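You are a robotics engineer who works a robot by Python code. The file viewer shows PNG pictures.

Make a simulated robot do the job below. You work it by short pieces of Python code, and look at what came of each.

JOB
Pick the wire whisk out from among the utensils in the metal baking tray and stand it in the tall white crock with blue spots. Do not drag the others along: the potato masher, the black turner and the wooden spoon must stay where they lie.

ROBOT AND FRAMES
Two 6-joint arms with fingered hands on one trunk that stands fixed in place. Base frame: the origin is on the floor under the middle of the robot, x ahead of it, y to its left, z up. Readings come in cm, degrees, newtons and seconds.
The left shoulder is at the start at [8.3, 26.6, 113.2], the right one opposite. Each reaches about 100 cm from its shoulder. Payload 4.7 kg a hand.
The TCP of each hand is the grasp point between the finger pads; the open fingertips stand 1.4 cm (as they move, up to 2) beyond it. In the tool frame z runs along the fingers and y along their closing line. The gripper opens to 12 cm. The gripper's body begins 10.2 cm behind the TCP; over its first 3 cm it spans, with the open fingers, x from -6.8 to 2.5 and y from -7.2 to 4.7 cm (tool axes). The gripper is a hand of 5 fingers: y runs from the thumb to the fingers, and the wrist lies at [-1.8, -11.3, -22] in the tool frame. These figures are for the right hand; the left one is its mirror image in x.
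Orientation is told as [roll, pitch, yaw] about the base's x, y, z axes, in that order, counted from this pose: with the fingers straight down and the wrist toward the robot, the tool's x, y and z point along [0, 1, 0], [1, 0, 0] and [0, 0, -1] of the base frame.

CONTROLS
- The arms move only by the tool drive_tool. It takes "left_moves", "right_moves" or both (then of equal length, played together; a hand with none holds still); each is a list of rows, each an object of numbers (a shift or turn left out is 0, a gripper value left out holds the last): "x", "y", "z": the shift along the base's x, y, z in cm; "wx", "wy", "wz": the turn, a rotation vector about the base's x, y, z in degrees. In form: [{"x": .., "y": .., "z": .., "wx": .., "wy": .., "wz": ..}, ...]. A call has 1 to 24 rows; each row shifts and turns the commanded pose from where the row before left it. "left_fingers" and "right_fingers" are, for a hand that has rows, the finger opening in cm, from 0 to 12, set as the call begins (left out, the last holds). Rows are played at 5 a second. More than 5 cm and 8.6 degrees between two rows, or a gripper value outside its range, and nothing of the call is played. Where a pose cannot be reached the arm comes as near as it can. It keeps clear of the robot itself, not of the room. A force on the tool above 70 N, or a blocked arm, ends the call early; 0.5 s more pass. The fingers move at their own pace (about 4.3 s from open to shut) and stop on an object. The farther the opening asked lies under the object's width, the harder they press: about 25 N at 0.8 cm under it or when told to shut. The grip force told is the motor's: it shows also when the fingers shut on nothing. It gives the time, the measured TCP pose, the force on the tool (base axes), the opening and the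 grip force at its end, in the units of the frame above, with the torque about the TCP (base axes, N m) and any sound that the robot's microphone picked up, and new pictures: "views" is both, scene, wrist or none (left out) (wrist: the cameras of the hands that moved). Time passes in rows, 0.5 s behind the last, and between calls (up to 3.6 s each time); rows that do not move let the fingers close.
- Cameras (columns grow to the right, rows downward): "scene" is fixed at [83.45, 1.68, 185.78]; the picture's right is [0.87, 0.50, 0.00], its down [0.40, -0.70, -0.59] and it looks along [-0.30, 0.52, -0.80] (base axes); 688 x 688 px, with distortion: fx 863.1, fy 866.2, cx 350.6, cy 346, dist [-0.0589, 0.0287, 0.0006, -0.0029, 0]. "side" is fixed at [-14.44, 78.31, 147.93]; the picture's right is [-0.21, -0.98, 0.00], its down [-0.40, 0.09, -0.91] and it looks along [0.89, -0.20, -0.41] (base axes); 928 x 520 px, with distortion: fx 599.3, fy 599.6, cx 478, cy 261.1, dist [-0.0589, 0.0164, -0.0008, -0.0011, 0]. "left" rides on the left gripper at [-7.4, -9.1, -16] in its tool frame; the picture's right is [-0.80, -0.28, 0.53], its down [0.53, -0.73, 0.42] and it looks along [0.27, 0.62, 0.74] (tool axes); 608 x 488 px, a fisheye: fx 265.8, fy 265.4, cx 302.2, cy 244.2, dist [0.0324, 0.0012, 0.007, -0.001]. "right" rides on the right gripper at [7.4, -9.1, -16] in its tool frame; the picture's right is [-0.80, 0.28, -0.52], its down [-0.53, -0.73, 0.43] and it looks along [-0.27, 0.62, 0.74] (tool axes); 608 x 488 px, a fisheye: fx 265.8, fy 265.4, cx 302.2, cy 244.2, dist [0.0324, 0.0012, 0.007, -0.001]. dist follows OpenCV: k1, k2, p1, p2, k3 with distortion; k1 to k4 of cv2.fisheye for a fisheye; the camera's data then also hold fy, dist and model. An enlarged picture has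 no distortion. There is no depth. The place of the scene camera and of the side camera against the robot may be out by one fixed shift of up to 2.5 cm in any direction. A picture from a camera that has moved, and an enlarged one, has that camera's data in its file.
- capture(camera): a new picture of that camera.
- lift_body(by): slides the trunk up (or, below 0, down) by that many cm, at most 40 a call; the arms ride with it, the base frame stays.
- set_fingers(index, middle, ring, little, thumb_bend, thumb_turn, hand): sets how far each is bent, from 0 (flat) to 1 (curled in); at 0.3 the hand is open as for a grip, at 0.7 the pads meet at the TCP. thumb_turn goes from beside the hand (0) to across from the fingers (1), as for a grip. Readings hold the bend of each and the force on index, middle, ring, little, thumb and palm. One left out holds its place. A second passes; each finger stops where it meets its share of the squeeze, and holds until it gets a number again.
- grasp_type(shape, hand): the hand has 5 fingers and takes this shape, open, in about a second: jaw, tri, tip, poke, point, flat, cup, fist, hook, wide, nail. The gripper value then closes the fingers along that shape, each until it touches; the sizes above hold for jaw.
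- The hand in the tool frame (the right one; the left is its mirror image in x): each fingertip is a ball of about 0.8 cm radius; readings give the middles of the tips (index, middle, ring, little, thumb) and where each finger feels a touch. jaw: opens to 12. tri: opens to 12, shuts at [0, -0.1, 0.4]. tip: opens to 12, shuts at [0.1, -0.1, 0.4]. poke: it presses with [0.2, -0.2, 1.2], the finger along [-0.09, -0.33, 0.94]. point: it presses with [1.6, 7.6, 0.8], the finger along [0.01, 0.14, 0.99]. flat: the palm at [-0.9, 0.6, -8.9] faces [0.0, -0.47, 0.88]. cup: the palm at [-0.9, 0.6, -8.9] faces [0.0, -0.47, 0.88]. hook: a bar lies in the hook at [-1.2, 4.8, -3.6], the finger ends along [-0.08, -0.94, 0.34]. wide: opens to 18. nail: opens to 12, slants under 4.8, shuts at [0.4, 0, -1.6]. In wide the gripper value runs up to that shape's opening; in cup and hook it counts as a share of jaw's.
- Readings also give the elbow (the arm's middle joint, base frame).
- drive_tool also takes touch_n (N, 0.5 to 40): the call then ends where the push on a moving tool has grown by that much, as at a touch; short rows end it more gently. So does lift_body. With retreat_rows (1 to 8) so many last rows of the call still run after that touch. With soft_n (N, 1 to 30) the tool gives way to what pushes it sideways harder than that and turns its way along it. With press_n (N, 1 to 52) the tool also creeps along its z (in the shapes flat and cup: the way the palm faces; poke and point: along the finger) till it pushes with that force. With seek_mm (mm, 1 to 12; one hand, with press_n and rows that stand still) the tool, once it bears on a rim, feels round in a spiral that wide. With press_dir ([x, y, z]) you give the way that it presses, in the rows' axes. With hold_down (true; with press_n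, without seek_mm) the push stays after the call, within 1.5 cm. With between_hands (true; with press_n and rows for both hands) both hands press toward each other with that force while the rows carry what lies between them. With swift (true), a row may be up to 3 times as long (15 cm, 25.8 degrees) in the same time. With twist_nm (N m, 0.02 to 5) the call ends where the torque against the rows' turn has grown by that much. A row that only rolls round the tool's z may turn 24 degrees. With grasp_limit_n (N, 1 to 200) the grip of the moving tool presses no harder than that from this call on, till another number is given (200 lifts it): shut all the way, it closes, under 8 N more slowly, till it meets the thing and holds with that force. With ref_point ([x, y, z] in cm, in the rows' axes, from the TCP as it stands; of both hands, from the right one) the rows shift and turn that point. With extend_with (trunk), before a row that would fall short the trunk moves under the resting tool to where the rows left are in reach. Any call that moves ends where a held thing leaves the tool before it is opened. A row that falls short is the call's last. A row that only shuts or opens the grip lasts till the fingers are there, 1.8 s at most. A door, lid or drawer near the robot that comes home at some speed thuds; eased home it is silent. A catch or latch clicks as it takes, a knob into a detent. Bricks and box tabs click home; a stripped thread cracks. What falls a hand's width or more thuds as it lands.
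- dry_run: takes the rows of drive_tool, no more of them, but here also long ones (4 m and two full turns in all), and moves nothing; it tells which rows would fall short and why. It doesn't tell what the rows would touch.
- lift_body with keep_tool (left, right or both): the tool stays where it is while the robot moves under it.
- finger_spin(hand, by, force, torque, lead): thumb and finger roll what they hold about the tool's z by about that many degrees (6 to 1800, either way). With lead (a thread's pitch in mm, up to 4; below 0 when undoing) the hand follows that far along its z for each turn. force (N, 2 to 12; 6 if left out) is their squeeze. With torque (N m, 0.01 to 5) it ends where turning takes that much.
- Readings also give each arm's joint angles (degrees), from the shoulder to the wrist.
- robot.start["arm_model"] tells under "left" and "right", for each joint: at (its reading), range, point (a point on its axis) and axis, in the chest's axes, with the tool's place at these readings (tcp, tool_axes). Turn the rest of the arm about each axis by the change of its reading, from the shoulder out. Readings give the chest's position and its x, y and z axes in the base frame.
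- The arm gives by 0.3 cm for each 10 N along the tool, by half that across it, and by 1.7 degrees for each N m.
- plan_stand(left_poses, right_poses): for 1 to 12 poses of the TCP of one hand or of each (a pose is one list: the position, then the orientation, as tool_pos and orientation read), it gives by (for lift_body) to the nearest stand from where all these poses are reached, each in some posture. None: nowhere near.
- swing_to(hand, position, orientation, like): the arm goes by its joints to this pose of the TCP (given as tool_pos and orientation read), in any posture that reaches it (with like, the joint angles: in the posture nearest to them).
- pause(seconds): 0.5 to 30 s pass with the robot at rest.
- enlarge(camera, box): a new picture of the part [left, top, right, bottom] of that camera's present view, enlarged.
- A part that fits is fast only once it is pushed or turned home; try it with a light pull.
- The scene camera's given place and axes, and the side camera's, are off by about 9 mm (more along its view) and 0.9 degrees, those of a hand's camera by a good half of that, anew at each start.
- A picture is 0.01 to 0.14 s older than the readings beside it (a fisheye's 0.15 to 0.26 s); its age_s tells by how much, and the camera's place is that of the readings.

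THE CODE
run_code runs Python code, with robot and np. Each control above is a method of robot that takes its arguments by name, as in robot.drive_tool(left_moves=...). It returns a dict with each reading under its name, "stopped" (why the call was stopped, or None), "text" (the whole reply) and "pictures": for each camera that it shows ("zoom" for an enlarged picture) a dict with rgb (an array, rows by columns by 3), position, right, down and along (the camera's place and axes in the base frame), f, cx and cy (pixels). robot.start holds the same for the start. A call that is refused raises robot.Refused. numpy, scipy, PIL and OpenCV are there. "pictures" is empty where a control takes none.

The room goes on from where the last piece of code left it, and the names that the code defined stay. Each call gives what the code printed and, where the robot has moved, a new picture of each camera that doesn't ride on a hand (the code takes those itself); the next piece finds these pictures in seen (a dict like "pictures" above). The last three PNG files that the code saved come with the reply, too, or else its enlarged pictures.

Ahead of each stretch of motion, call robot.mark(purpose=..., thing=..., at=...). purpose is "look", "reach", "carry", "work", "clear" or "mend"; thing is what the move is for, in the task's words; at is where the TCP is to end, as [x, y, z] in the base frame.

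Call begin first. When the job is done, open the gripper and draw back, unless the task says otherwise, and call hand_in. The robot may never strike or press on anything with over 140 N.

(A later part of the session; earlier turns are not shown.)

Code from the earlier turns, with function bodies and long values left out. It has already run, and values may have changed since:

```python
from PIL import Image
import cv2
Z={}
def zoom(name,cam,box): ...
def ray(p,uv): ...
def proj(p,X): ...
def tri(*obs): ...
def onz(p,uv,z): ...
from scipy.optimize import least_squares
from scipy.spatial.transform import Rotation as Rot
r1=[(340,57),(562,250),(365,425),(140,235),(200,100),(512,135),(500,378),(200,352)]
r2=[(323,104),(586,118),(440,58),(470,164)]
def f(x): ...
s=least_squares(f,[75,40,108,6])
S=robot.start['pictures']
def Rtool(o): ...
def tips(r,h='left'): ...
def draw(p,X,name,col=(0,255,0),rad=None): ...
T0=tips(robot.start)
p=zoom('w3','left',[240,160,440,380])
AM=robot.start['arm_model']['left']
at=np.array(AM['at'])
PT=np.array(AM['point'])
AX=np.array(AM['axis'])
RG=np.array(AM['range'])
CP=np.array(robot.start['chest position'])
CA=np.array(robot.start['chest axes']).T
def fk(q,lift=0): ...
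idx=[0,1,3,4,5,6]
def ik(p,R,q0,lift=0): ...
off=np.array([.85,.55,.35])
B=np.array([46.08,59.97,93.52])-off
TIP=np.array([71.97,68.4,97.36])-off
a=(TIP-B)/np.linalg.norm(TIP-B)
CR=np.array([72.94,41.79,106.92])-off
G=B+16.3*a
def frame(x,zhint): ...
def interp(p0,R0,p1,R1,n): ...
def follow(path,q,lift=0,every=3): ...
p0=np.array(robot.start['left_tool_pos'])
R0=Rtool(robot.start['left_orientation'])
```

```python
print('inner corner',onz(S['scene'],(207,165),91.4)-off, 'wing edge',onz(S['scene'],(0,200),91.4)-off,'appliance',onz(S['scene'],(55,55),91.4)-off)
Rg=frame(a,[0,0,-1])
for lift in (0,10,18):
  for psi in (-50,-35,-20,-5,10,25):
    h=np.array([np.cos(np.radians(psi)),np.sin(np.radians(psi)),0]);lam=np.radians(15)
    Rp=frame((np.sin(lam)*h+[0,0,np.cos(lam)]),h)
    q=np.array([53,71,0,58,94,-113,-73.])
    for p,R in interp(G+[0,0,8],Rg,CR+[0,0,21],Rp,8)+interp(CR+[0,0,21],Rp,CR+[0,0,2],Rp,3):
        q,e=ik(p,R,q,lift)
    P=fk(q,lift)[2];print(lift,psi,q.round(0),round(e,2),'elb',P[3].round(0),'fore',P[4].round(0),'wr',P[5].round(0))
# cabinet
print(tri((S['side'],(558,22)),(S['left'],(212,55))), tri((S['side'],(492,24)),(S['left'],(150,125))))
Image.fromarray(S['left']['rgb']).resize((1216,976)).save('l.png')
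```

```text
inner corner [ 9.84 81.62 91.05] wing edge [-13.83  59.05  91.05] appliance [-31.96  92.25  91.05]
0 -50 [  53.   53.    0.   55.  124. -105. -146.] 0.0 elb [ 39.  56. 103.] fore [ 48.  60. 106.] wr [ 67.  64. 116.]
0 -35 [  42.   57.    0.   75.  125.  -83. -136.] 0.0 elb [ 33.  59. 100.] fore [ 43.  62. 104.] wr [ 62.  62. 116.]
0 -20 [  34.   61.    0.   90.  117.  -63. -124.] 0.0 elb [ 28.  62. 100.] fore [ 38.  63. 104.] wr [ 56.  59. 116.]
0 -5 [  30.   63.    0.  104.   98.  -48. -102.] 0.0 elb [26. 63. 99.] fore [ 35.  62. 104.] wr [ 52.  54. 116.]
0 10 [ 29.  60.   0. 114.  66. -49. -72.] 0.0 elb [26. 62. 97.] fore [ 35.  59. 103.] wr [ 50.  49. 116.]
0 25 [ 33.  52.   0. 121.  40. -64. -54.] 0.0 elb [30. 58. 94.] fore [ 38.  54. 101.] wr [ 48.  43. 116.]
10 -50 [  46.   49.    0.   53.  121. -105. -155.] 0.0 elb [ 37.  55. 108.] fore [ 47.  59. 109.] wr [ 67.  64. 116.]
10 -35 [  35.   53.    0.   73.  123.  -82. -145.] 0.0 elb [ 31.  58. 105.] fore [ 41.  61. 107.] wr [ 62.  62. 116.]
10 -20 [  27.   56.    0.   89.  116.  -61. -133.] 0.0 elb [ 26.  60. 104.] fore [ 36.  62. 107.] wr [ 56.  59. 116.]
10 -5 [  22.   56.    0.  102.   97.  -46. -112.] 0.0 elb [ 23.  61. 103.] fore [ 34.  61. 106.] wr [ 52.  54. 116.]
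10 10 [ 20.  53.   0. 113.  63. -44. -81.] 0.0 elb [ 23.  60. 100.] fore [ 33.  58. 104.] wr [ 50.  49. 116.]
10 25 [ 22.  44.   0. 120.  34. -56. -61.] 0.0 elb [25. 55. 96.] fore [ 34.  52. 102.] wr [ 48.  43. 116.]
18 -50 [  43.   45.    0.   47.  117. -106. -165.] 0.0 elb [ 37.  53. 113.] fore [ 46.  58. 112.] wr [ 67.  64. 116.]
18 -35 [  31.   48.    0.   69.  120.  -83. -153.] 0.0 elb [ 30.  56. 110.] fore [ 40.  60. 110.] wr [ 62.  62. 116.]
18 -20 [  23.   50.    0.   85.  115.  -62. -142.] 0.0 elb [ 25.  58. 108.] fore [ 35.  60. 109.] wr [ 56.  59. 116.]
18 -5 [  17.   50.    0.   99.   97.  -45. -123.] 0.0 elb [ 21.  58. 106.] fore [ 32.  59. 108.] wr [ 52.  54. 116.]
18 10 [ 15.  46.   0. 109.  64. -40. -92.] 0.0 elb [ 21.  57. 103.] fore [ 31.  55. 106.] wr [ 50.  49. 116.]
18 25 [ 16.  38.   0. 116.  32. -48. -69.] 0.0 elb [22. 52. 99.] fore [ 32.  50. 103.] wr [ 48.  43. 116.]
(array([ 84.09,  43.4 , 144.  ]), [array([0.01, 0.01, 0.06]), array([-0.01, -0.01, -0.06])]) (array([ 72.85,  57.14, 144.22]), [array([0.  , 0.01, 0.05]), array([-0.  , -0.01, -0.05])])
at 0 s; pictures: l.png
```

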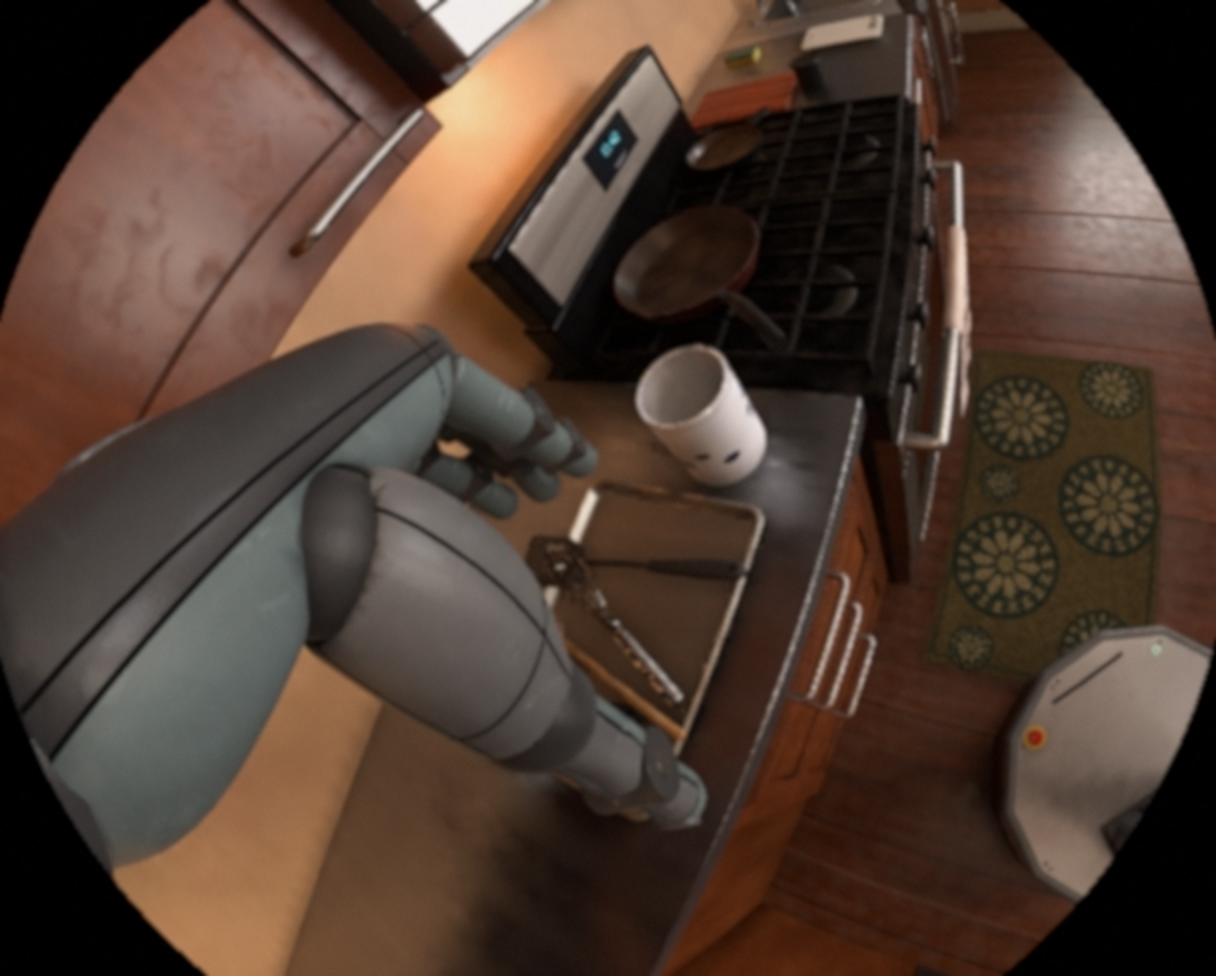

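```python
G=B+16.2*a
robot.mark(purpose='reach',thing='wire whisk',at=[float(v) for v in G])
r=robot.grasp_type(shape='tri',hand='left');print(r['text'])
def loc(X): return (np.atleast_2d(X)-G)@Rg
def curve(pa,la,pb,lb):
    lb=np.array(lb,float);t=np.linspace(0,len(lb)-1,300)
    L=np.stack([np.interp(t,range(len(lb)),lb[:,k]) for k in (0,1)],1)
    out=[]
    for uv in la:
        c=[tri((pa,uv),(pb,w)) for w in L];out.append(min(c,key=lambda c:np.linalg.norm(c[1][0]))[0])
    return np.array(out)
sh=[(30,530),(100,490),(150,467),(200,450),(250,432),(300,420)]
print('shaft',loc(curve(Z['a2'],sh,Z['w2'],[(815,295),(760,276),(700,257),(640,241),(580,231),(520,226),(460,226),(400,230)])-off))
print('shaft z95',loc(np.array([onz(Z['a2'],u,95) for u in sh])-off))
print('spoon edge',loc(np.array([onz(Z['a2'],u,94.4) for u in [(50,178),(100,177),(155,177),(200,202),(250,213),(300,215)]])-off))
zoom('h1','scene',[60,0,290,230]);zoom('h2','side',[570,0,830,190])
```

```text
t: 0.9
left_tool_pos: [38.68, 45.64, 133.71]
left_orientation: [0.0, 0.1, -0.1]
left_wrist_force: [1.2, 0.0, 0.3]
left_wrist_torque: [-0.03, 0.0, 0.0]
left_grip_width: 11.83
left_finger_force: 0.1
left_shape: tri
left_bend: [0.31, 0.3, 0.94, 0.92, 0.31, 0.97]
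left_finger forces: [0.0, 0.1, 0.0, 0.1, 0.0, 0.0]
left_fingertips: [[-1.03, 6.81, 0.43], [1.02, 6.82, 0.48], [2.97, -0.79, -6.38], [4.21, -1.12, -6.7], [0.0, -6.93, 0.2]]
left_joint angles: [36.1, 135.4, 0.0, 106.5, 130.2, -76.9, 22.6]
left_elbow: [-1.26, 57.0, 141.56]
right_tool_pos: [70.13, 10.23, 135.07]
right_orientation: [-0.1, 0.1, 0.0]
right_wrist_force: [0.3, 0.1, 0.4]
right_wrist_torque: [0.03, 0.0, -0.01]
right_grip_width: 11.98
right_finger_force: 0.0
right_shape: jaw
right_bend: [0.3, 0.3, 0.3, 0.3, 0.3, 0.97]
right_finger forces: [0.0, 0.0, 0.0, 0.0, 0.1, 0.1]
right_fingertips: [[0.66, 6.79, 0.38], [-1.32, 6.82, 0.51], [-3.33, 6.88, 0.01], [-5.08, 6.77, -2.17], [-0.05, -6.83, 0.31]]
right_joint angles: [116.7, 0.4, 0.0, 41.1, 10.8, -115.6, 32.0]
right_elbow: [44.24, -7.37, 132.48]
trunk travel left (down, up): [-60.4, 33.6]
chest position: [0.42, 0.29, 112.81]
chest axes: [[1.0, 0.0, -0.0031], [0.0, 1.0, -0.0025], [0.0031, 0.0025, 1.0]]
shaft [[-1.16  7.94  0.83]
 [ 0.66  6.42  0.7 ]
 [ 2.    5.4   0.77]
 [ 3.35  4.43  1.05]
 [ 4.69  3.35  1.44]
 [ 6.05  2.31  2.05]]
shaft z95 [[-1.15  8.1   0.63]
 [ 0.64  6.3   0.88]
 [ 1.96  5.19  1.07]
 [ 3.32  4.28  1.26]
 [ 4.69  3.33  1.45]
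 [ 6.09  2.6   1.65]]
spoon edge [[-2.62 -5.46  1.03]
 [-1.1  -5.82  1.24]
 [ 0.59 -6.18  1.48]
 [ 2.09 -5.47  1.69]
 [ 3.66 -5.36  1.91]
 [ 5.19 -5.6   2.13]]
at 1 s; pictures: scene, side, h1.png, h2.png
```

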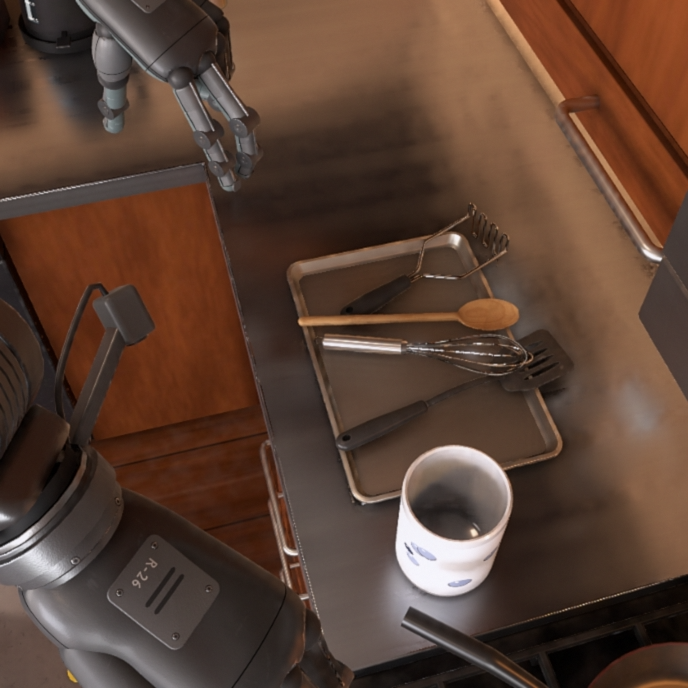

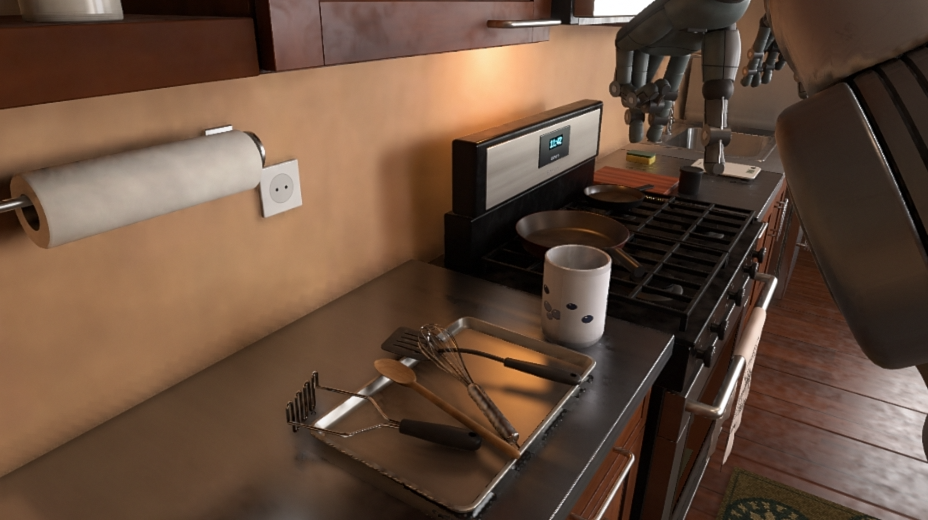

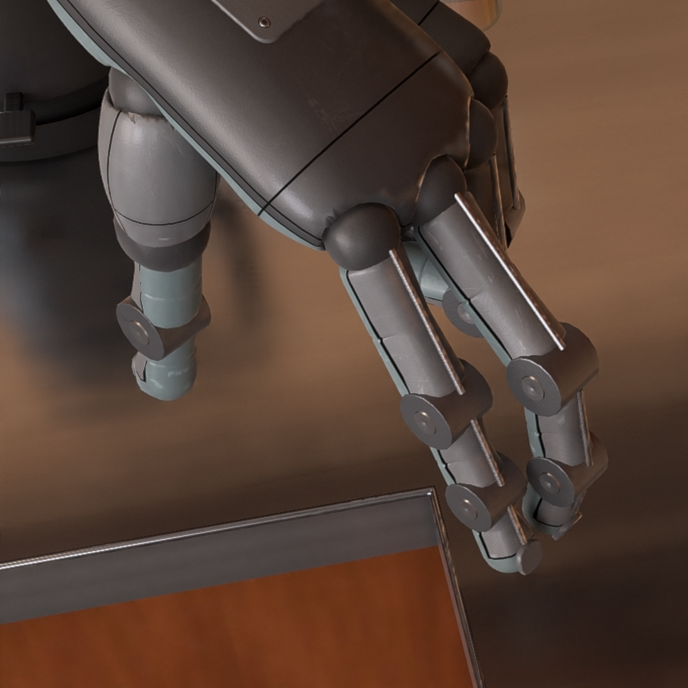

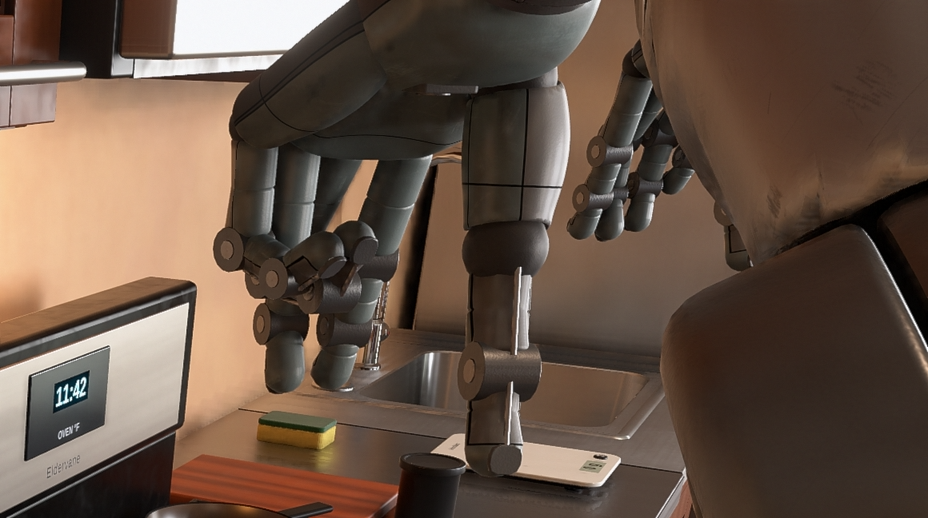

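```python
def rows_from(p,R,path):
    rows=[]
    for p1,R1 in path:
        d=p1-p;w=Rot.from_matrix(R1@R.T).as_rotvec(degrees=True)
        rows.append(dict(zip(('x','y','z','wx','wy','wz'),[round(float(v),3) for v in np.r_[d,w]])));p,R=p1,R1
    return rows
def bez(P,t):
    P=[np.array(x,float) for x in P]
    while len(P)>1: P=[P[i]*(1-t)+P[i+1]*t for i in range(len(P)-1)]
    return P[0]
def ease(t): return 0.35*t+0.65*(3*t*t-2*t**3)
def smooth(P,R0,R1,n,rend=1.0):
    rv=Rot.from_matrix(R1@R0.T).as_rotvec()
    return [(bez(P,ease(k/n)),Rot.from_rotvec(rv*ease(min(1,k/n/rend))).as_matrix()@R0) for k in range(1,n+1)]
def mx(rows): return max(np.linalg.norm([r['x'],r['y'],r['z']]) for r in rows),max(np.linalg.norm([r['wx'],r['wy'],r['wz']]) for r in rows)
p0=np.array(r['left_tool_pos']);R0=Rtool(r['left_orientation'])
PRE=G-5.0*Rg[:,2]
path=smooth([p0,PRE-12*Rg[:,2],PRE],R0,Rg,18,0.95)
rows=rows_from(p0,R0,path);print(mx(rows))
follow(path,np.array(r['left_joint angles']),0,1)
print(robot.dry_run(left_moves=rows)['text'])
```

```text
(np.float64(3.6333513455211017), np.float64(5.594520354775733))
0 [ 39.7  46.5 132.6] [ 35. 132.   0. 106. 128. -77.  21.] 0.0 elb [  1.  59. 140.] wr [ 28.  49. 155.]
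1 [ 41.   47.8 131.1] [ 36. 128.   0. 106. 125. -77.  19.] 0.0 elb [  2.  61. 138.] wr [ 30.  50. 153.]
2 [ 42.6  49.3 129.3] [ 36. 122.   0. 105. 121. -79.  16.] 0.0 elb [  5.  63. 136.] wr [ 31.  52. 151.]
3 [ 44.5  51.  127.1] [ 39. 114.   0. 104. 116. -83.  13.] 0.0 elb [  8.  65. 131.] wr [ 33.  55. 149.]
4 [ 46.4  52.7 124.7] [ 37. 110.   0. 102. 114. -82.   6.] 0.3 elb [ 10.  66. 129.] wr [ 36.  57. 147.]
5 [ 48.4  54.5 122.3] [ 30. 110.   0.  99. 117. -77.  -4.] 0.29 elb [ 10.  66. 129.] wr [ 38.  60. 144.]
6 [ 50.3  56.2 119.7] [ 29. 106.   0.  96. 116. -78. -12.] 0.0 elb [ 12.  67. 126.] wr [ 40.  62. 142.]
7 [ 52.1  57.8 117.2] [ 33.  98.   0.  93. 112. -83. -19.] 0.0 elb [ 15.  68. 122.] wr [ 42.  65. 139.]
8 [ 53.7  59.3 114.7] [ 34.  92.   0.  88. 109. -87. -26.] 0.0 elb [ 17.  68. 119.] wr [ 45.  67. 137.]
9 [ 55.2  60.5 112.3] [ 36.  88.   0.  84. 107. -90. -34.] 0.0 elb [ 19.  68. 116.] wr [ 47.  69. 134.]
10 [ 56.4  61.6 110. ] [ 37.  84.   0.  80. 105. -93. -42.] 0.0 elb [ 21.  67. 114.] wr [ 48.  70. 132.]
11 [ 57.5  62.5 107.9] [ 39.  80.   0.  76. 104. -96. -50.] 0.0 elb [ 23.  67. 112.] wr [ 50.  72. 130.]
12 [ 58.3  63.1 106.1] [ 40.  78.   0.  73. 102. -99. -56.] 0.0 elb [ 24.  66. 111.] wr [ 52.  73. 128.]
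13 [ 58.9  63.6 104.4] [  41.   76.    0.   69.  101. -101.  -62.] 0.0 elb [ 26.  66. 110.] wr [ 53.  73. 126.]
14 [ 59.3  63.9 103. ] [  41.   74.    0.   67.  100. -103.  -67.] 0.0 elb [ 26.  65. 109.] wr [ 54.  74. 125.]
15 [ 59.6  64.  101.9] [  42.   73.    0.   65.   99. -105.  -71.] 0.0 elb [ 27.  65. 109.] wr [ 54.  74. 124.]
16 [ 59.7  64.1 101. ] [  42.   72.    0.   64.   98. -105.  -74.] 0.0 elb [ 28.  65. 108.] wr [ 55.  75. 123.]
17 [ 59.8  64.2 100.4] [  42.   71.    0.   64.   98. -105.  -74.] 0.0 elb [ 28.  65. 108.] wr [ 55.  75. 122.]
left hand would fall short: row 5, 6 (row 5: the arm can't take that pose from this posture; short by 2.3 cm and 3.0 degrees; another posture of the arm reaches the last pose; with extend_with the robot looks for a place from which the rows are in reach)
left fingertips at the last pose, as now bent (base frame): [[60.8, 57.2, 99.9], [62.7, 57.8, 100.1], [61.3, 65.4, 107.2], [62.4, 66.0, 107.7], [57.5, 70.5, 100.2]]
at 1 s; pictures: scene, side
```

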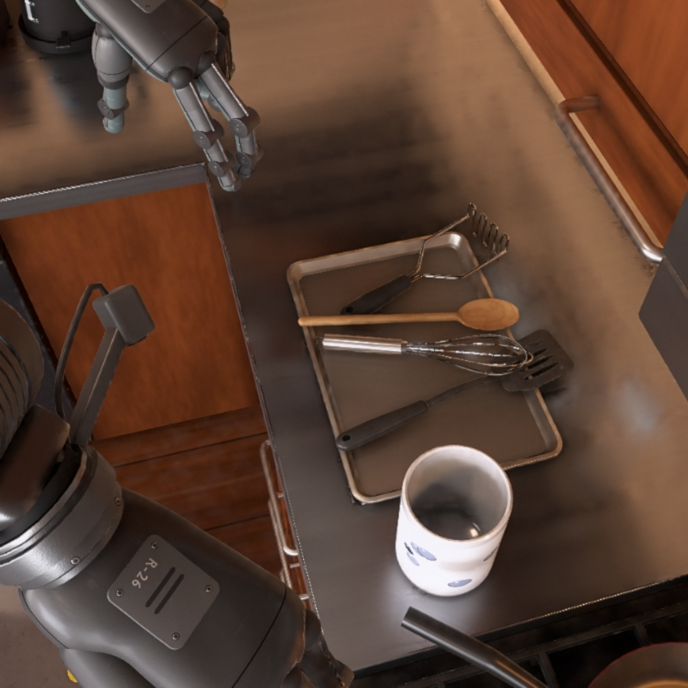

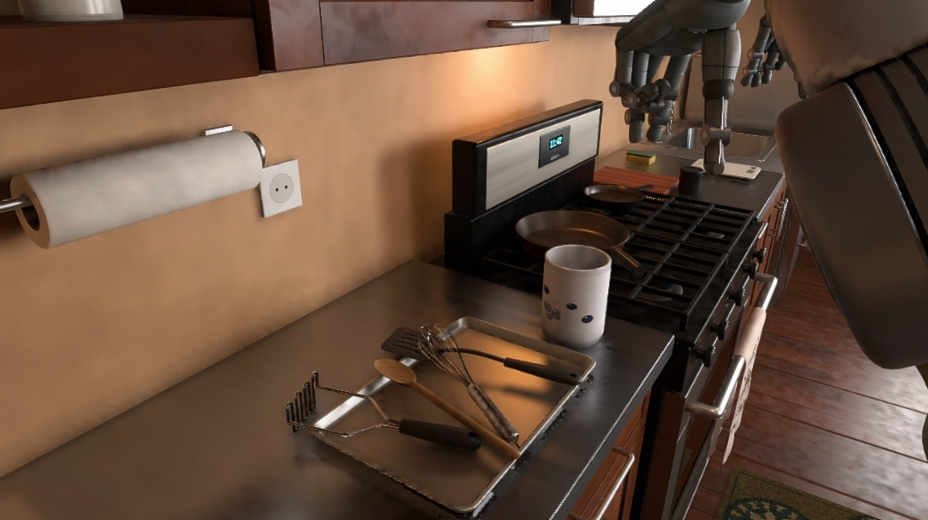

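```python
q0=np.array(r['left_joint angles'])
q1,e=ik(PRE,Rg,[42,71,0,64,98,-105,-74.])
def jpath(p0,R0,q0,p1,R1,q1,n,lift=0):
    a0,b0,_=fk(q0,lift);a1,b1,_=fk(q1,lift);out=[]
    e0=Rot.from_matrix(R0@b0.T).as_rotvec();e1=Rot.from_matrix(R1@b1.T).as_rotvec()
    for k in range(1,n+1):
        t=ease(k/n);p,R,_=fk(q0+(q1-q0)*t,lift)
        out.append((p+(p0-a0)*(1-t)+(p1-a1)*t,Rot.from_rotvec(e0*(1-t)+e1*t).as_matrix()@Rot.from_matrix(R).as_matrix()))
    return out
path=jpath(p0,R0,q0,PRE,Rg,q1,18)
rows=rows_from(p0,R0,path);print(mx(rows))
follow(path,q0,0,1)
print(robot.dry_run(left_moves=rows)['text'])
```

```text
(np.float64(3.6875520335311878), np.float64(5.070469504888083))
0 [ 39.1  46.6 133.7] [ 36. 133.   0. 105. 129. -77.  20.] 0.0 elb [  0.  58. 141.] wr [ 28.  49. 156.]
1 [ 39.7  47.9 133.5] [ 36. 131.   0. 104. 128. -78.  16.] 0.0 elb [  1.  59. 140.] wr [ 28.  50. 155.]
2 [ 40.4  49.5 133.2] [ 36. 128.   0. 102. 127. -80.  12.] 0.0 elb [  2.  60. 139.] wr [ 29.  52. 155.]
3 [ 41.4  51.4 132.6] [ 36. 125.   0.  99. 125. -81.   6.] 0.0 elb [  3.  62. 137.] wr [ 30.  54. 155.]
4 [ 42.6  53.5 131.7] [ 36. 122.   0.  97. 123. -82.   0.] 0.0 elb [  5.  63. 135.] wr [ 31.  57. 154.]
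5 [ 43.9  55.8 130.5] [ 36. 118.   0.  94. 122. -84.  -6.] 0.0 elb [  6.  64. 134.] wr [ 33.  59. 152.]
6 [ 45.4  58.  128.9] [ 35. 115.   0.  91. 121. -84. -14.] 0.0 elb [  8.  65. 132.] wr [ 34.  62. 151.]
7 [ 47.   60.1 126.8] [ 29. 115.   0.  87. 124. -81. -24.] 0.0 elb [  8.  65. 132.] wr [ 36.  65. 149.]
8 [ 48.6  62.  124.3] [ 18. 118.   0.  84. 132. -75. -37.] 0.0 elb [  8.  64. 134.] wr [ 38.  67. 146.]
9 [ 50.4  63.5 121.6] [  5. 122.   0.  80. 143. -70. -51.] 0.0 elb [  9.  63. 136.] wr [ 41.  69. 144.]
10 [ 52.1  64.7 118.5] [ -8. 127.   0.  76. 156. -66. -67.] 0.0 elb [ 12.  61. 138.] wr [ 43.  71. 141.]
11 [ 53.7  65.5 115.3] [-16. 129.   0.  74. 164. -64. -78.] 0.66 elb [ 14.  60. 138.] wr [ 44.  72. 137.]
12 [ 55.2  65.8 112.1] [-18. 127.   0.  77. 164. -61. -84.] 2.46 elb [ 14.  61. 137.] wr [ 45.  72. 134.]
13 [ 56.6  65.8 109. ] [-19. 126.   0.  80. 164. -58. -89.] 4.22 elb [ 14.  62. 136.] wr [ 45.  72. 131.]
14 [ 57.7  65.5 106.2] [-21. 125.   0.  83. 164. -55. -93.] 5.87 elb [ 14.  62. 136.] wr [ 45.  72. 129.]
15 [ 58.6  65.1 103.7] [-22. 124.   0.  85. 164. -53. -97.] 7.34 elb [ 14.  63. 135.] wr [ 44.  71. 127.]
16 [ 59.3  64.6 101.8] [ -23.  124.    0.   87.  164.  -52. -100.] 8.54 elb [ 14.  63. 134.] wr [ 44.  71. 125.]
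17 [ 59.8  64.2 100.4] [ -23.  123.    0.   89.  164.  -51. -102.] 9.41 elb [ 14.  63. 134.] wr [ 44.  70. 124.]
every row is in reach
left fingertips at the last pose, as now bent (base frame): [[60.8, 57.2, 99.9], [62.7, 57.8, 100.1], [61.3, 65.3, 107.2], [62.4, 66.0, 107.7], [57.5, 70.5, 100.2]]
at 1 s; pictures: scene, side
```

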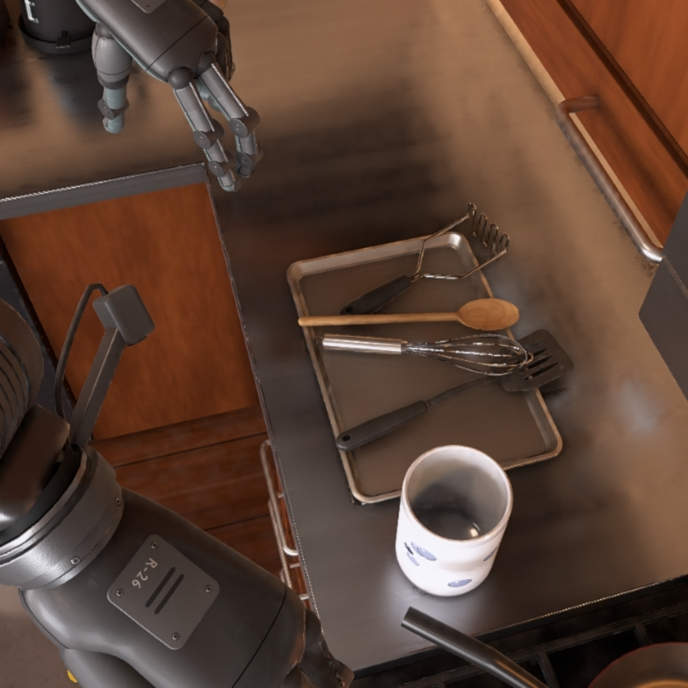

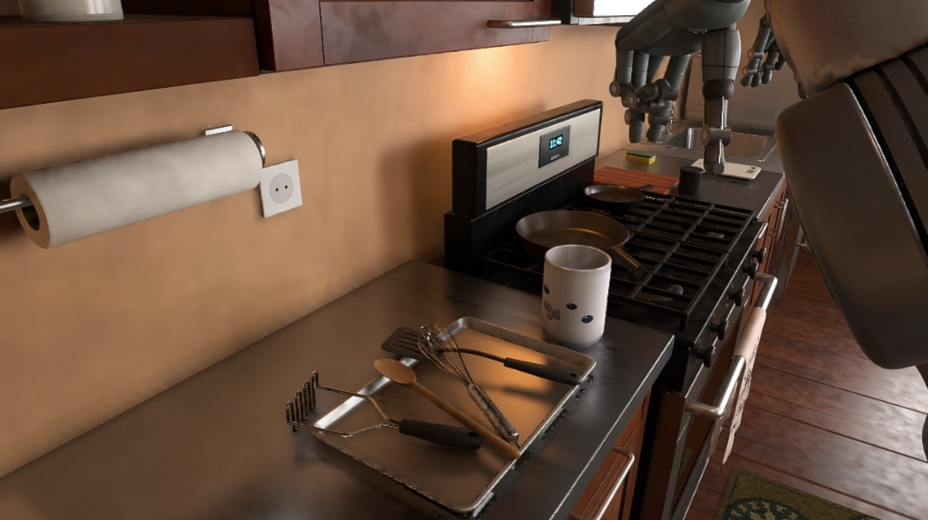

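```python
o1,d1=ray(S['scene'],(488,3));_,d2=ray(S['scene'],(556,105));n1=np.cross(d1,d2)
for uv in [(548,41),(400,56),(277,70),(130,90),(10,106)]:
    o,d=ray(S['side'],uv);X=o+d*((o1-o)@n1)/(d@n1)-off;print(X,X[0]+X[1])
for t in np.linspace(.3,1,8):
    p,R,P=fk(q0+(q1-q0)*t);print(round(t,1),p,P[5],round(P[5][0]+P[5][1],1))
```

```text
[ 84.41  44.02 140.58] 128.43146138312864
[ 56.45  71.12 141.16] 127.5753566674698
[ 43.68  83.55 141.38] 127.23040980846656
[ 33.87  93.26 141.38] 127.13291338260319
[ 28.16  98.85 141.43] 127.0179688376889
0.3 [ 43.86  55.96 130.41] [ 32.7   59.73 152.29] 92.4
0.4 [ 46.08  59.09 127.8 ] [ 35.26  63.58 149.72] 98.8
0.5 [ 48.41  61.76 124.51] [ 38.11  67.02 146.5 ] 105.1
0.6 [ 50.81  63.84 120.59] [ 41.21  69.96 142.67] 111.2
0.7 [ 53.22  65.2  116.11] [ 44.52  72.27 138.28] 116.8
0.8 [ 55.58  65.76 111.17] [ 47.98  73.86 133.39] 121.8
0.9 [ 57.81  65.43 105.88] [ 51.51  74.64 128.08] 126.2
1.0 [ 59.82  64.17 100.38] [ 55.05  74.55 122.45] 129.6
at 1 s; pictures: none, as the robot has not moved
```

```python
M0=np.array([[0,1,0],[1,0,0],[0,0,-1.]]).T
def ori(R): return Rot.from_matrix(R@M0.T).as_euler('xyz',degrees=True)
def cab(P): return np.hypot(max(0,(127.3-P[0]-P[1])/1.414),max(0,141-P[2]))
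H=np.array([56.0,60.8,106.0]);RH=Rot.from_euler('z',6,degrees=True).as_matrix()@Rg
qH,e=ik(H,RH,q1);print(qH,e,ori(RH))
cl=[cab(fk(q0+(qH-q0)*t)[2][5]) for t in np.linspace(0,1,21)];print(min(cl))
if min(cl)>9.5 and e<.05:
    r=robot.swing_to(hand='left',position=H.tolist(),orientation=ori(RH).tolist(),like=qH.tolist());print(r['text'])
```

```text
[ 35.62  80.44   0.    79.08 108.01 -97.56 -58.57] 2.2905032780823902e-11 [  8.03   0.   -65.96]
10.492940647295574
t: 5.6
left_tool_pos: [56.0, 60.71, 106.07]
left_orientation: [7.8, -0.2, -66.2]
left_wrist_force: [0.3, 0.6, 0.4]
left_wrist_torque: [0.01, 0.01, 0.01]
left_grip_width: 11.83
left_finger_force: 0.0
left_shape: tri
left_bend: [0.31, 0.3, 0.95, 0.96, 0.31, 0.97]
left_finger forces: [0.0, 0.0, 0.0, 0.0, 0.1, 0.0]
left_fingertips: [[-1.03, 6.81, 0.43], [1.02, 6.82, 0.48], [2.93, -0.81, -6.57], [4.25, -1.08, -7.21], [0.0, -6.93, 0.2]]
left_joint angles: [35.4, 81.2, 0.0, 80.1, 109.0, -97.2, -57.9]
left_elbow: [22.07, 67.06, 111.92]
right_tool_pos: [70.13, 10.24, 135.09]
right_orientation: [-0.1, 0.1, 0.0]
right_wrist_force: [0.2, -0.6, 0.3]
right_wrist_torque: [0.04, 0.04, -0.01]
right_grip_width: 11.98
right_finger_force: 0.0
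right_shape: jaw
right_bend: [0.3, 0.3, 0.3, 0.3, 0.3, 0.97]
right_finger forces: [0.1, 0.0, 0.0, 0.1, 0.0, 0.0]
right_fingertips: [[0.66, 6.79, 0.38], [-1.32, 6.82, 0.51], [-3.33, 6.88, 0.01], [-5.08, 6.77, -2.17], [-0.05, -6.83, 0.31]]
right_joint angles: [116.5, 0.4, 0.0, 41.7, 10.8, -116.1, 32.1]
right_elbow: [44.16, -7.85, 132.69]
trunk travel left (down, up): [-60.4, 33.6]
chest position: [0.48, 0.32, 112.73]
chest axes: [[1.0, 0.0, -0.0041], [0.0, 1.0, -0.0032], [0.0041, 0.0032, 1.0]]
at 6 s; pictures: scene, side
```

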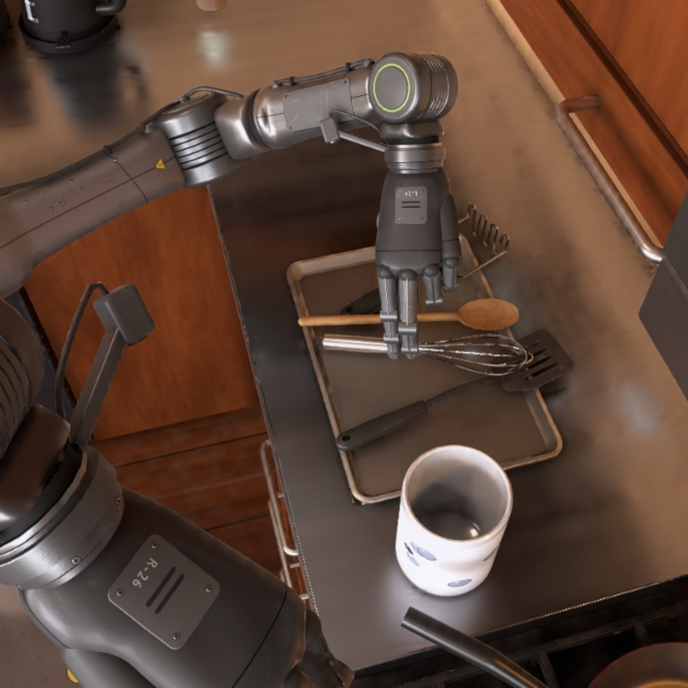

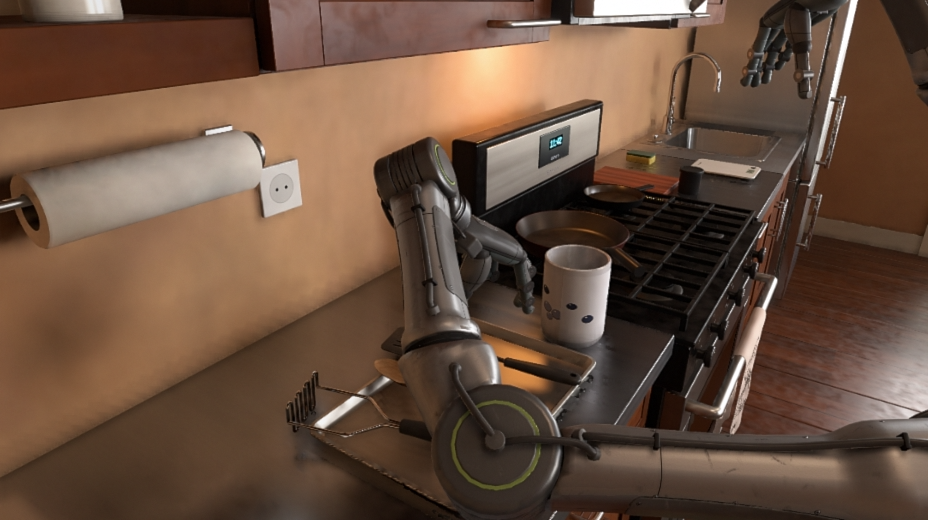

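```python
rH=r
zoom('h3','scene',[360,280,460,380]);zoom('h4','side',[480,250,570,330])
draw(Z['h3'],tips(r)+off,'h3.png',rad=.8);draw(Z['h4'],tips(r)+off,'h4.png',rad=.8)
L1=robot.capture(camera='left')['pictures']['left']
W=np.array([B+s*a for s in (0,11.3,16.2,27.5)])
print(proj(L1,W))
draw(L1,np.vstack([W,tips(r)]),'l.png',rad=.8)
Image.open('l.png').resize((1216,976),Image.LANCZOS).save('l.png')
```

```text
[[471.37 293.31]
 [370.37 339.03]
 [329.83 353.99]
 [253.27 377.38]]
at 6 s; pictures: h3.png, h4.png, l.png
```

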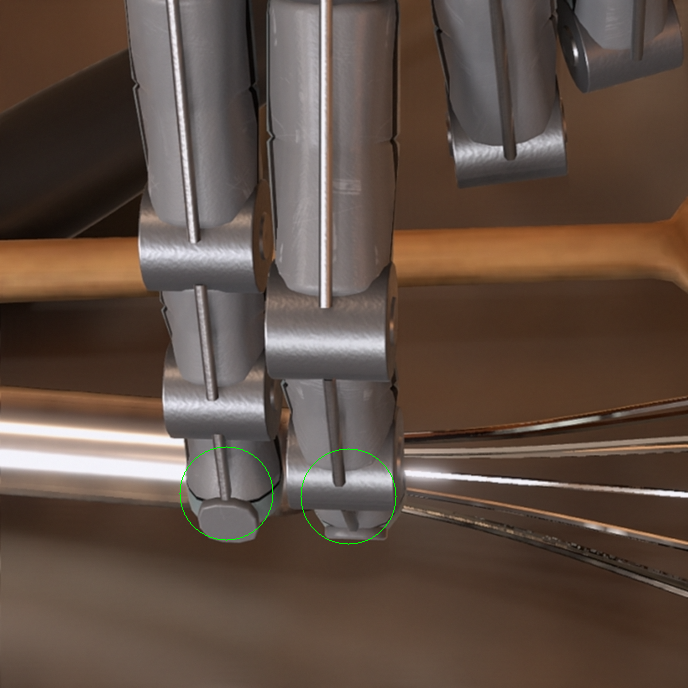

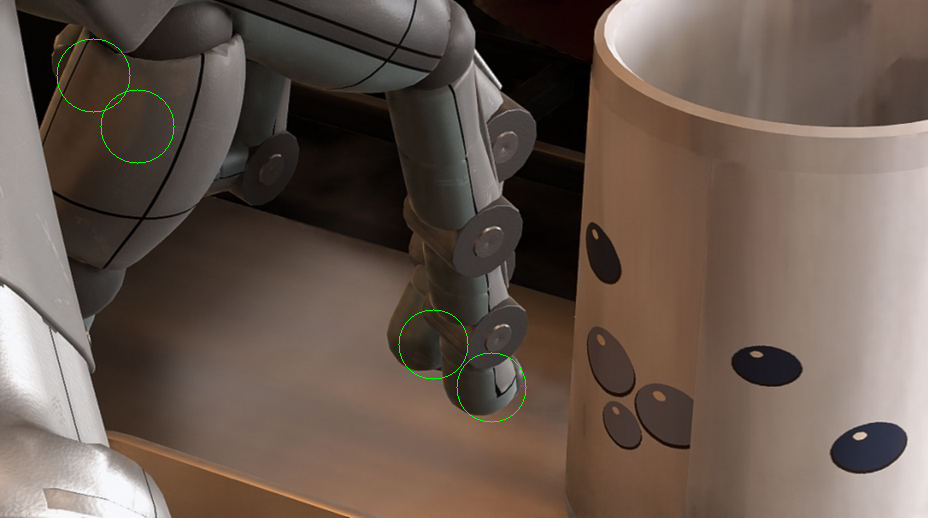

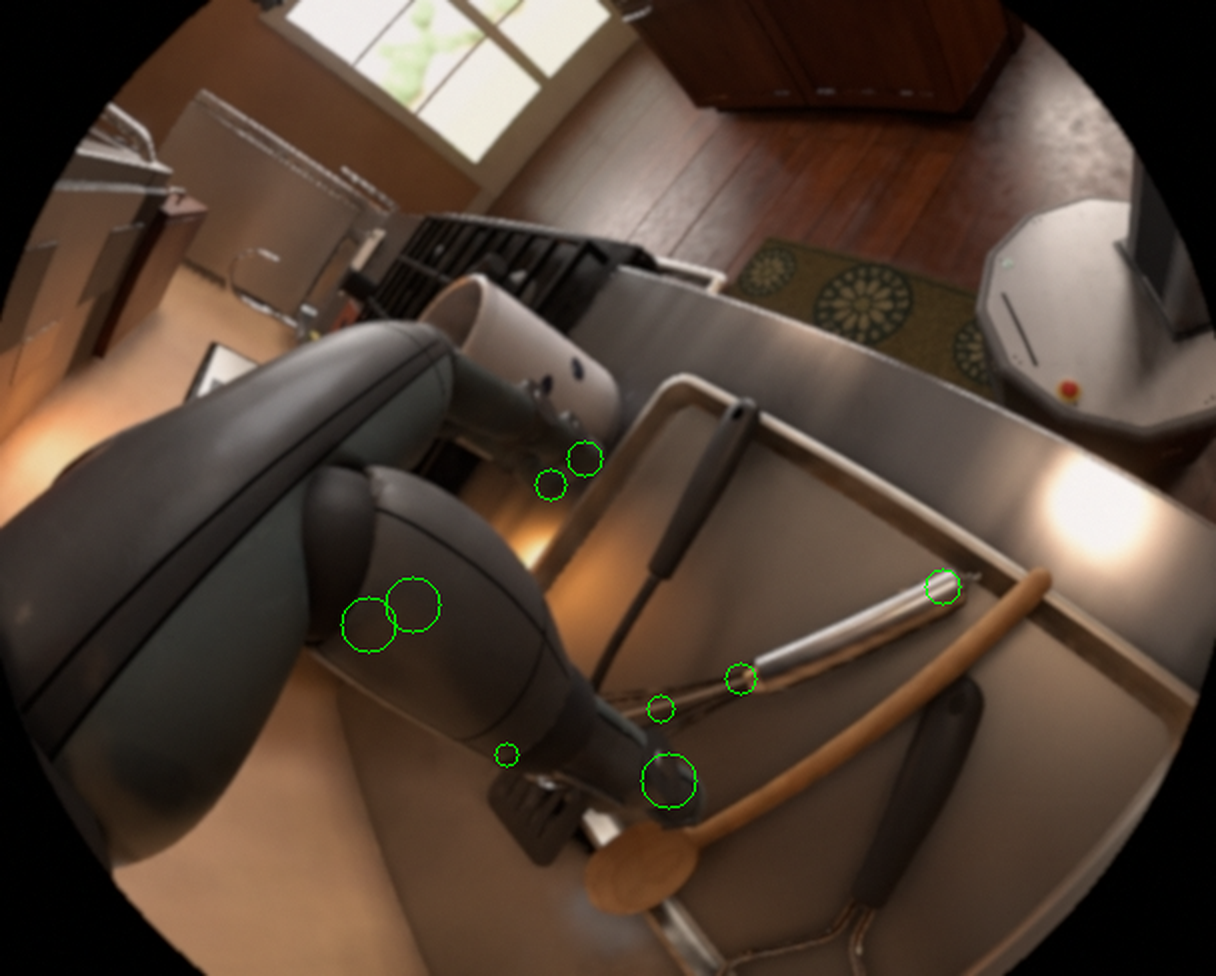

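```python
T=tips(r);os_=[]
for i,u,v in [(0,(233,490),(478,380)),(1,(355,492),(421,338))]:
    X,e=tri((Z['h3'],u),(Z['h4'],v));print(X-T[i],e);os_.append(X-T[i])
off2=np.mean(os_,0)
B=np.array([46.08,59.97,93.52])-off2;CR=np.array([72.94,41.79,106.92])-off2
print(off2,B,CR)
# width of wire bundle and centring
for u0,u1 in [((0,270),(0,324)),((100,260),(100,351)),((200,244),(200,388)),((315,235),(315,408))]:
    X0=onz(Z['a2'],u0,96);X1=onz(Z['a2'],u1,96)
    o,d=ray(Z['a2'],(np.array(u0)+u1)/2.);n=np.cross(a,d);n/=np.linalg.norm(n)
    s_=np.linalg.lstsq(np.stack([a,-d],1),o-(B+off2),rcond=None)[0]
    print('s',s_[0].round(1),'width',abs((X1-X0)@n).round(2),'offaxis',((o-(B+off2))@n).round(2))
# crock floor
for z in (91.6,92.0,92.5,93):
    print(z,[np.hypot(*(onz(Z['c1'],uv,z)[:2]-[72.94,41.79])).round(2) for uv in [(290,311),(230,322),(370,335),(420,385)]])
print(onz(Z['c1'],(310,633),91.45)[:2]-[72.94,41.79],onz(Z['c2'],(440,469),91.45)[:2]-[72.94,41.79])
G=B+16.2*a-0.5*Rg[:,2]
path=smooth([H,G-7*Rg[:,2],G-3.2*Rg[:,2]],RH,Rg,11,0.9)
rows=rows_from(H,RH,path);print(mx(rows),G)
print(robot.dry_run(left_moves=rows)['text'])
```

```text
[0.99 0.72 0.43] [array([0.05, 0.08, 0.04]), array([-0.05, -0.08, -0.04])]
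[0.96 0.73 0.41] [array([0.04, 0.07, 0.04]), array([-0.04, -0.07, -0.04])]
[0.98 0.72 0.42] [45.1  59.25 93.1 ] [ 71.96  41.07 106.5 ]
s 12.9 width 1.63 offaxis -0.13
s 16.0 width 2.74 offaxis -0.14
s 19.0 width 4.33 offaxis -0.21
s 22.5 width 5.2 offaxis -0.1
91.6 [np.float64(5.08), np.float64(5.06), np.float64(4.94), np.float64(4.68)]
92.0 [np.float64(4.89), np.float64(4.9), np.float64(4.75), np.float64(4.53)]
92.5 [np.float64(4.65), np.float64(4.7), np.float64(4.51), np.float64(4.35)]
93 [np.float64(4.42), np.float64(4.51), np.float64(4.27), np.float64(4.17)]
[ 2.58 -4.51] [-4.08  1.02]
(np.float64(1.0684858445482561), np.float64(0.796)) [60.29 64.19 95.86]
every row is in reach
left fingertips at the last pose, as now bent (base frame): [[61.1, 57.3, 98.5], [63.0, 57.9, 98.7], [61.6, 65.4, 106.0], [62.6, 66.0, 106.9], [57.7, 70.6, 98.8]]
at 6 s; pictures: scene, side
```

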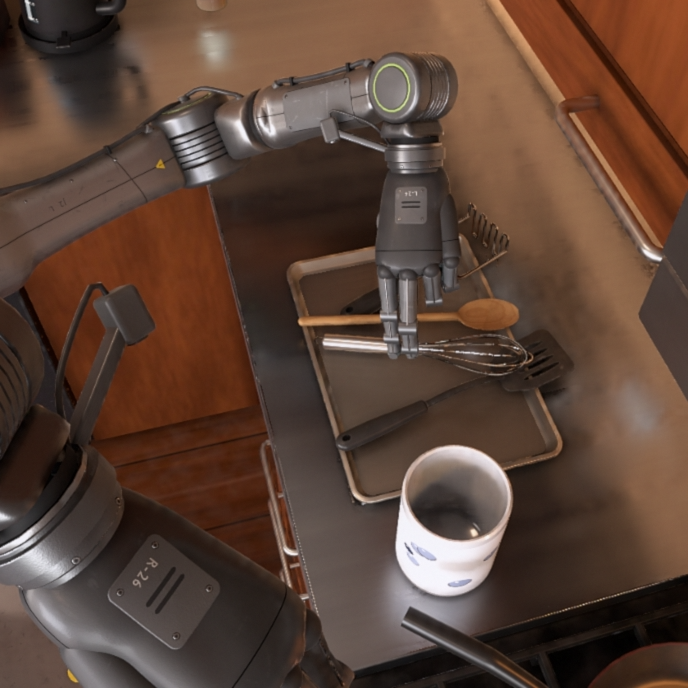

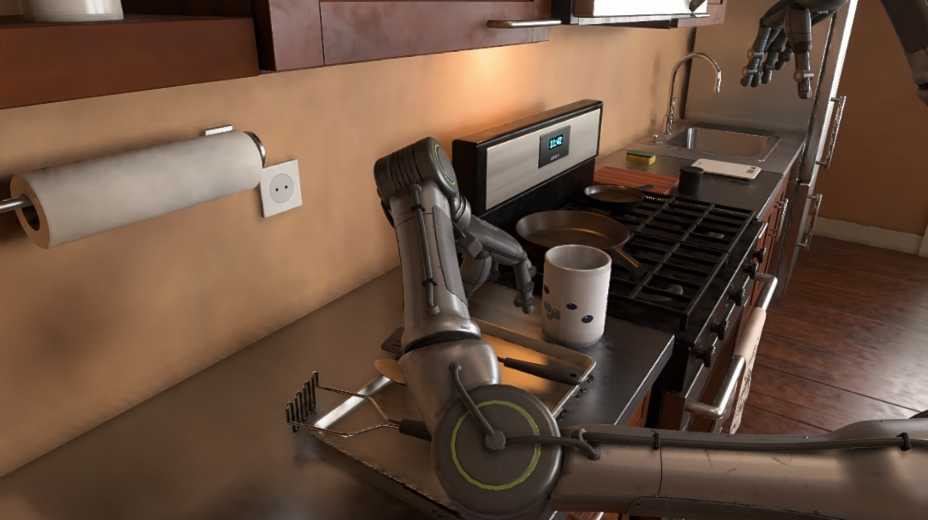

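```python
G=B+16.2*a-0.45*Rg[:,2]+0.12*Rg[:,1]
robot.mark(purpose='reach',thing='wire whisk',at=G.tolist())
path=smooth([H,G-6.5*Rg[:,2],G-5*Rg[:,2],G],RH,Rg,16,0.7)
rows=rows_from(H,RH,path);print(mx(rows))
r=robot.drive_tool(left_moves=rows,left_fingers=5.2,touch_n=5,views='wrist')
def brief(r):
    print('stopped',r['stopped'])
    print('\n'.join(l for l in r['text'].split('\n') if not l.startswith('right_')))
brief(r);print(G)
p=zoom('g1','left',[220,210,440,420]);zoom('g2','scene',[380,280,520,420])
```

```text
(np.float64(0.8875685888989088), np.float64(0.708))
stopped None
t: 11.1
left_tool_pos: [60.25, 64.08, 95.79]
left_orientation: [7.9, -0.1, -71.9]
left_wrist_force: [0.1, 0.0, -0.1]
left_wrist_torque: [-0.03, 0.02, -0.01]
left_grip_width: 5.24
left_finger_force: 0.0
left_shape: tri
left_bend: [0.53, 0.53, 0.95, 0.96, 0.53, 1.0]
left_finger forces: [0.1, 0.0, 0.1, 0.0, 0.0, 0.0]
left_fingertips: [[-0.98, 3.41, 0.56], [0.96, 3.54, 0.39], [2.93, -0.81, -6.57], [4.27, -0.96, -7.42], [0.06, -3.51, 0.31]]
left_joint angles: [37.2, 70.1, 0.0, 66.0, 97.8, -101.3, -75.6]
left_elbow: [26.46, 64.34, 105.56]
left joints allow a turn about the tool's z of: [10.0, -140.0]
trunk travel left (down, up): [-60.4, 33.6]
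chest position: [0.51, 0.33, 112.73]
chest axes: [[1.0, 0.0, -0.0044], [0.0, 1.0, -0.0032], [0.0044, 0.0032, 1.0]]
[60.34 64.08 95.81]
at 11 s; pictures: scene, side, g1.png, g2.png
```

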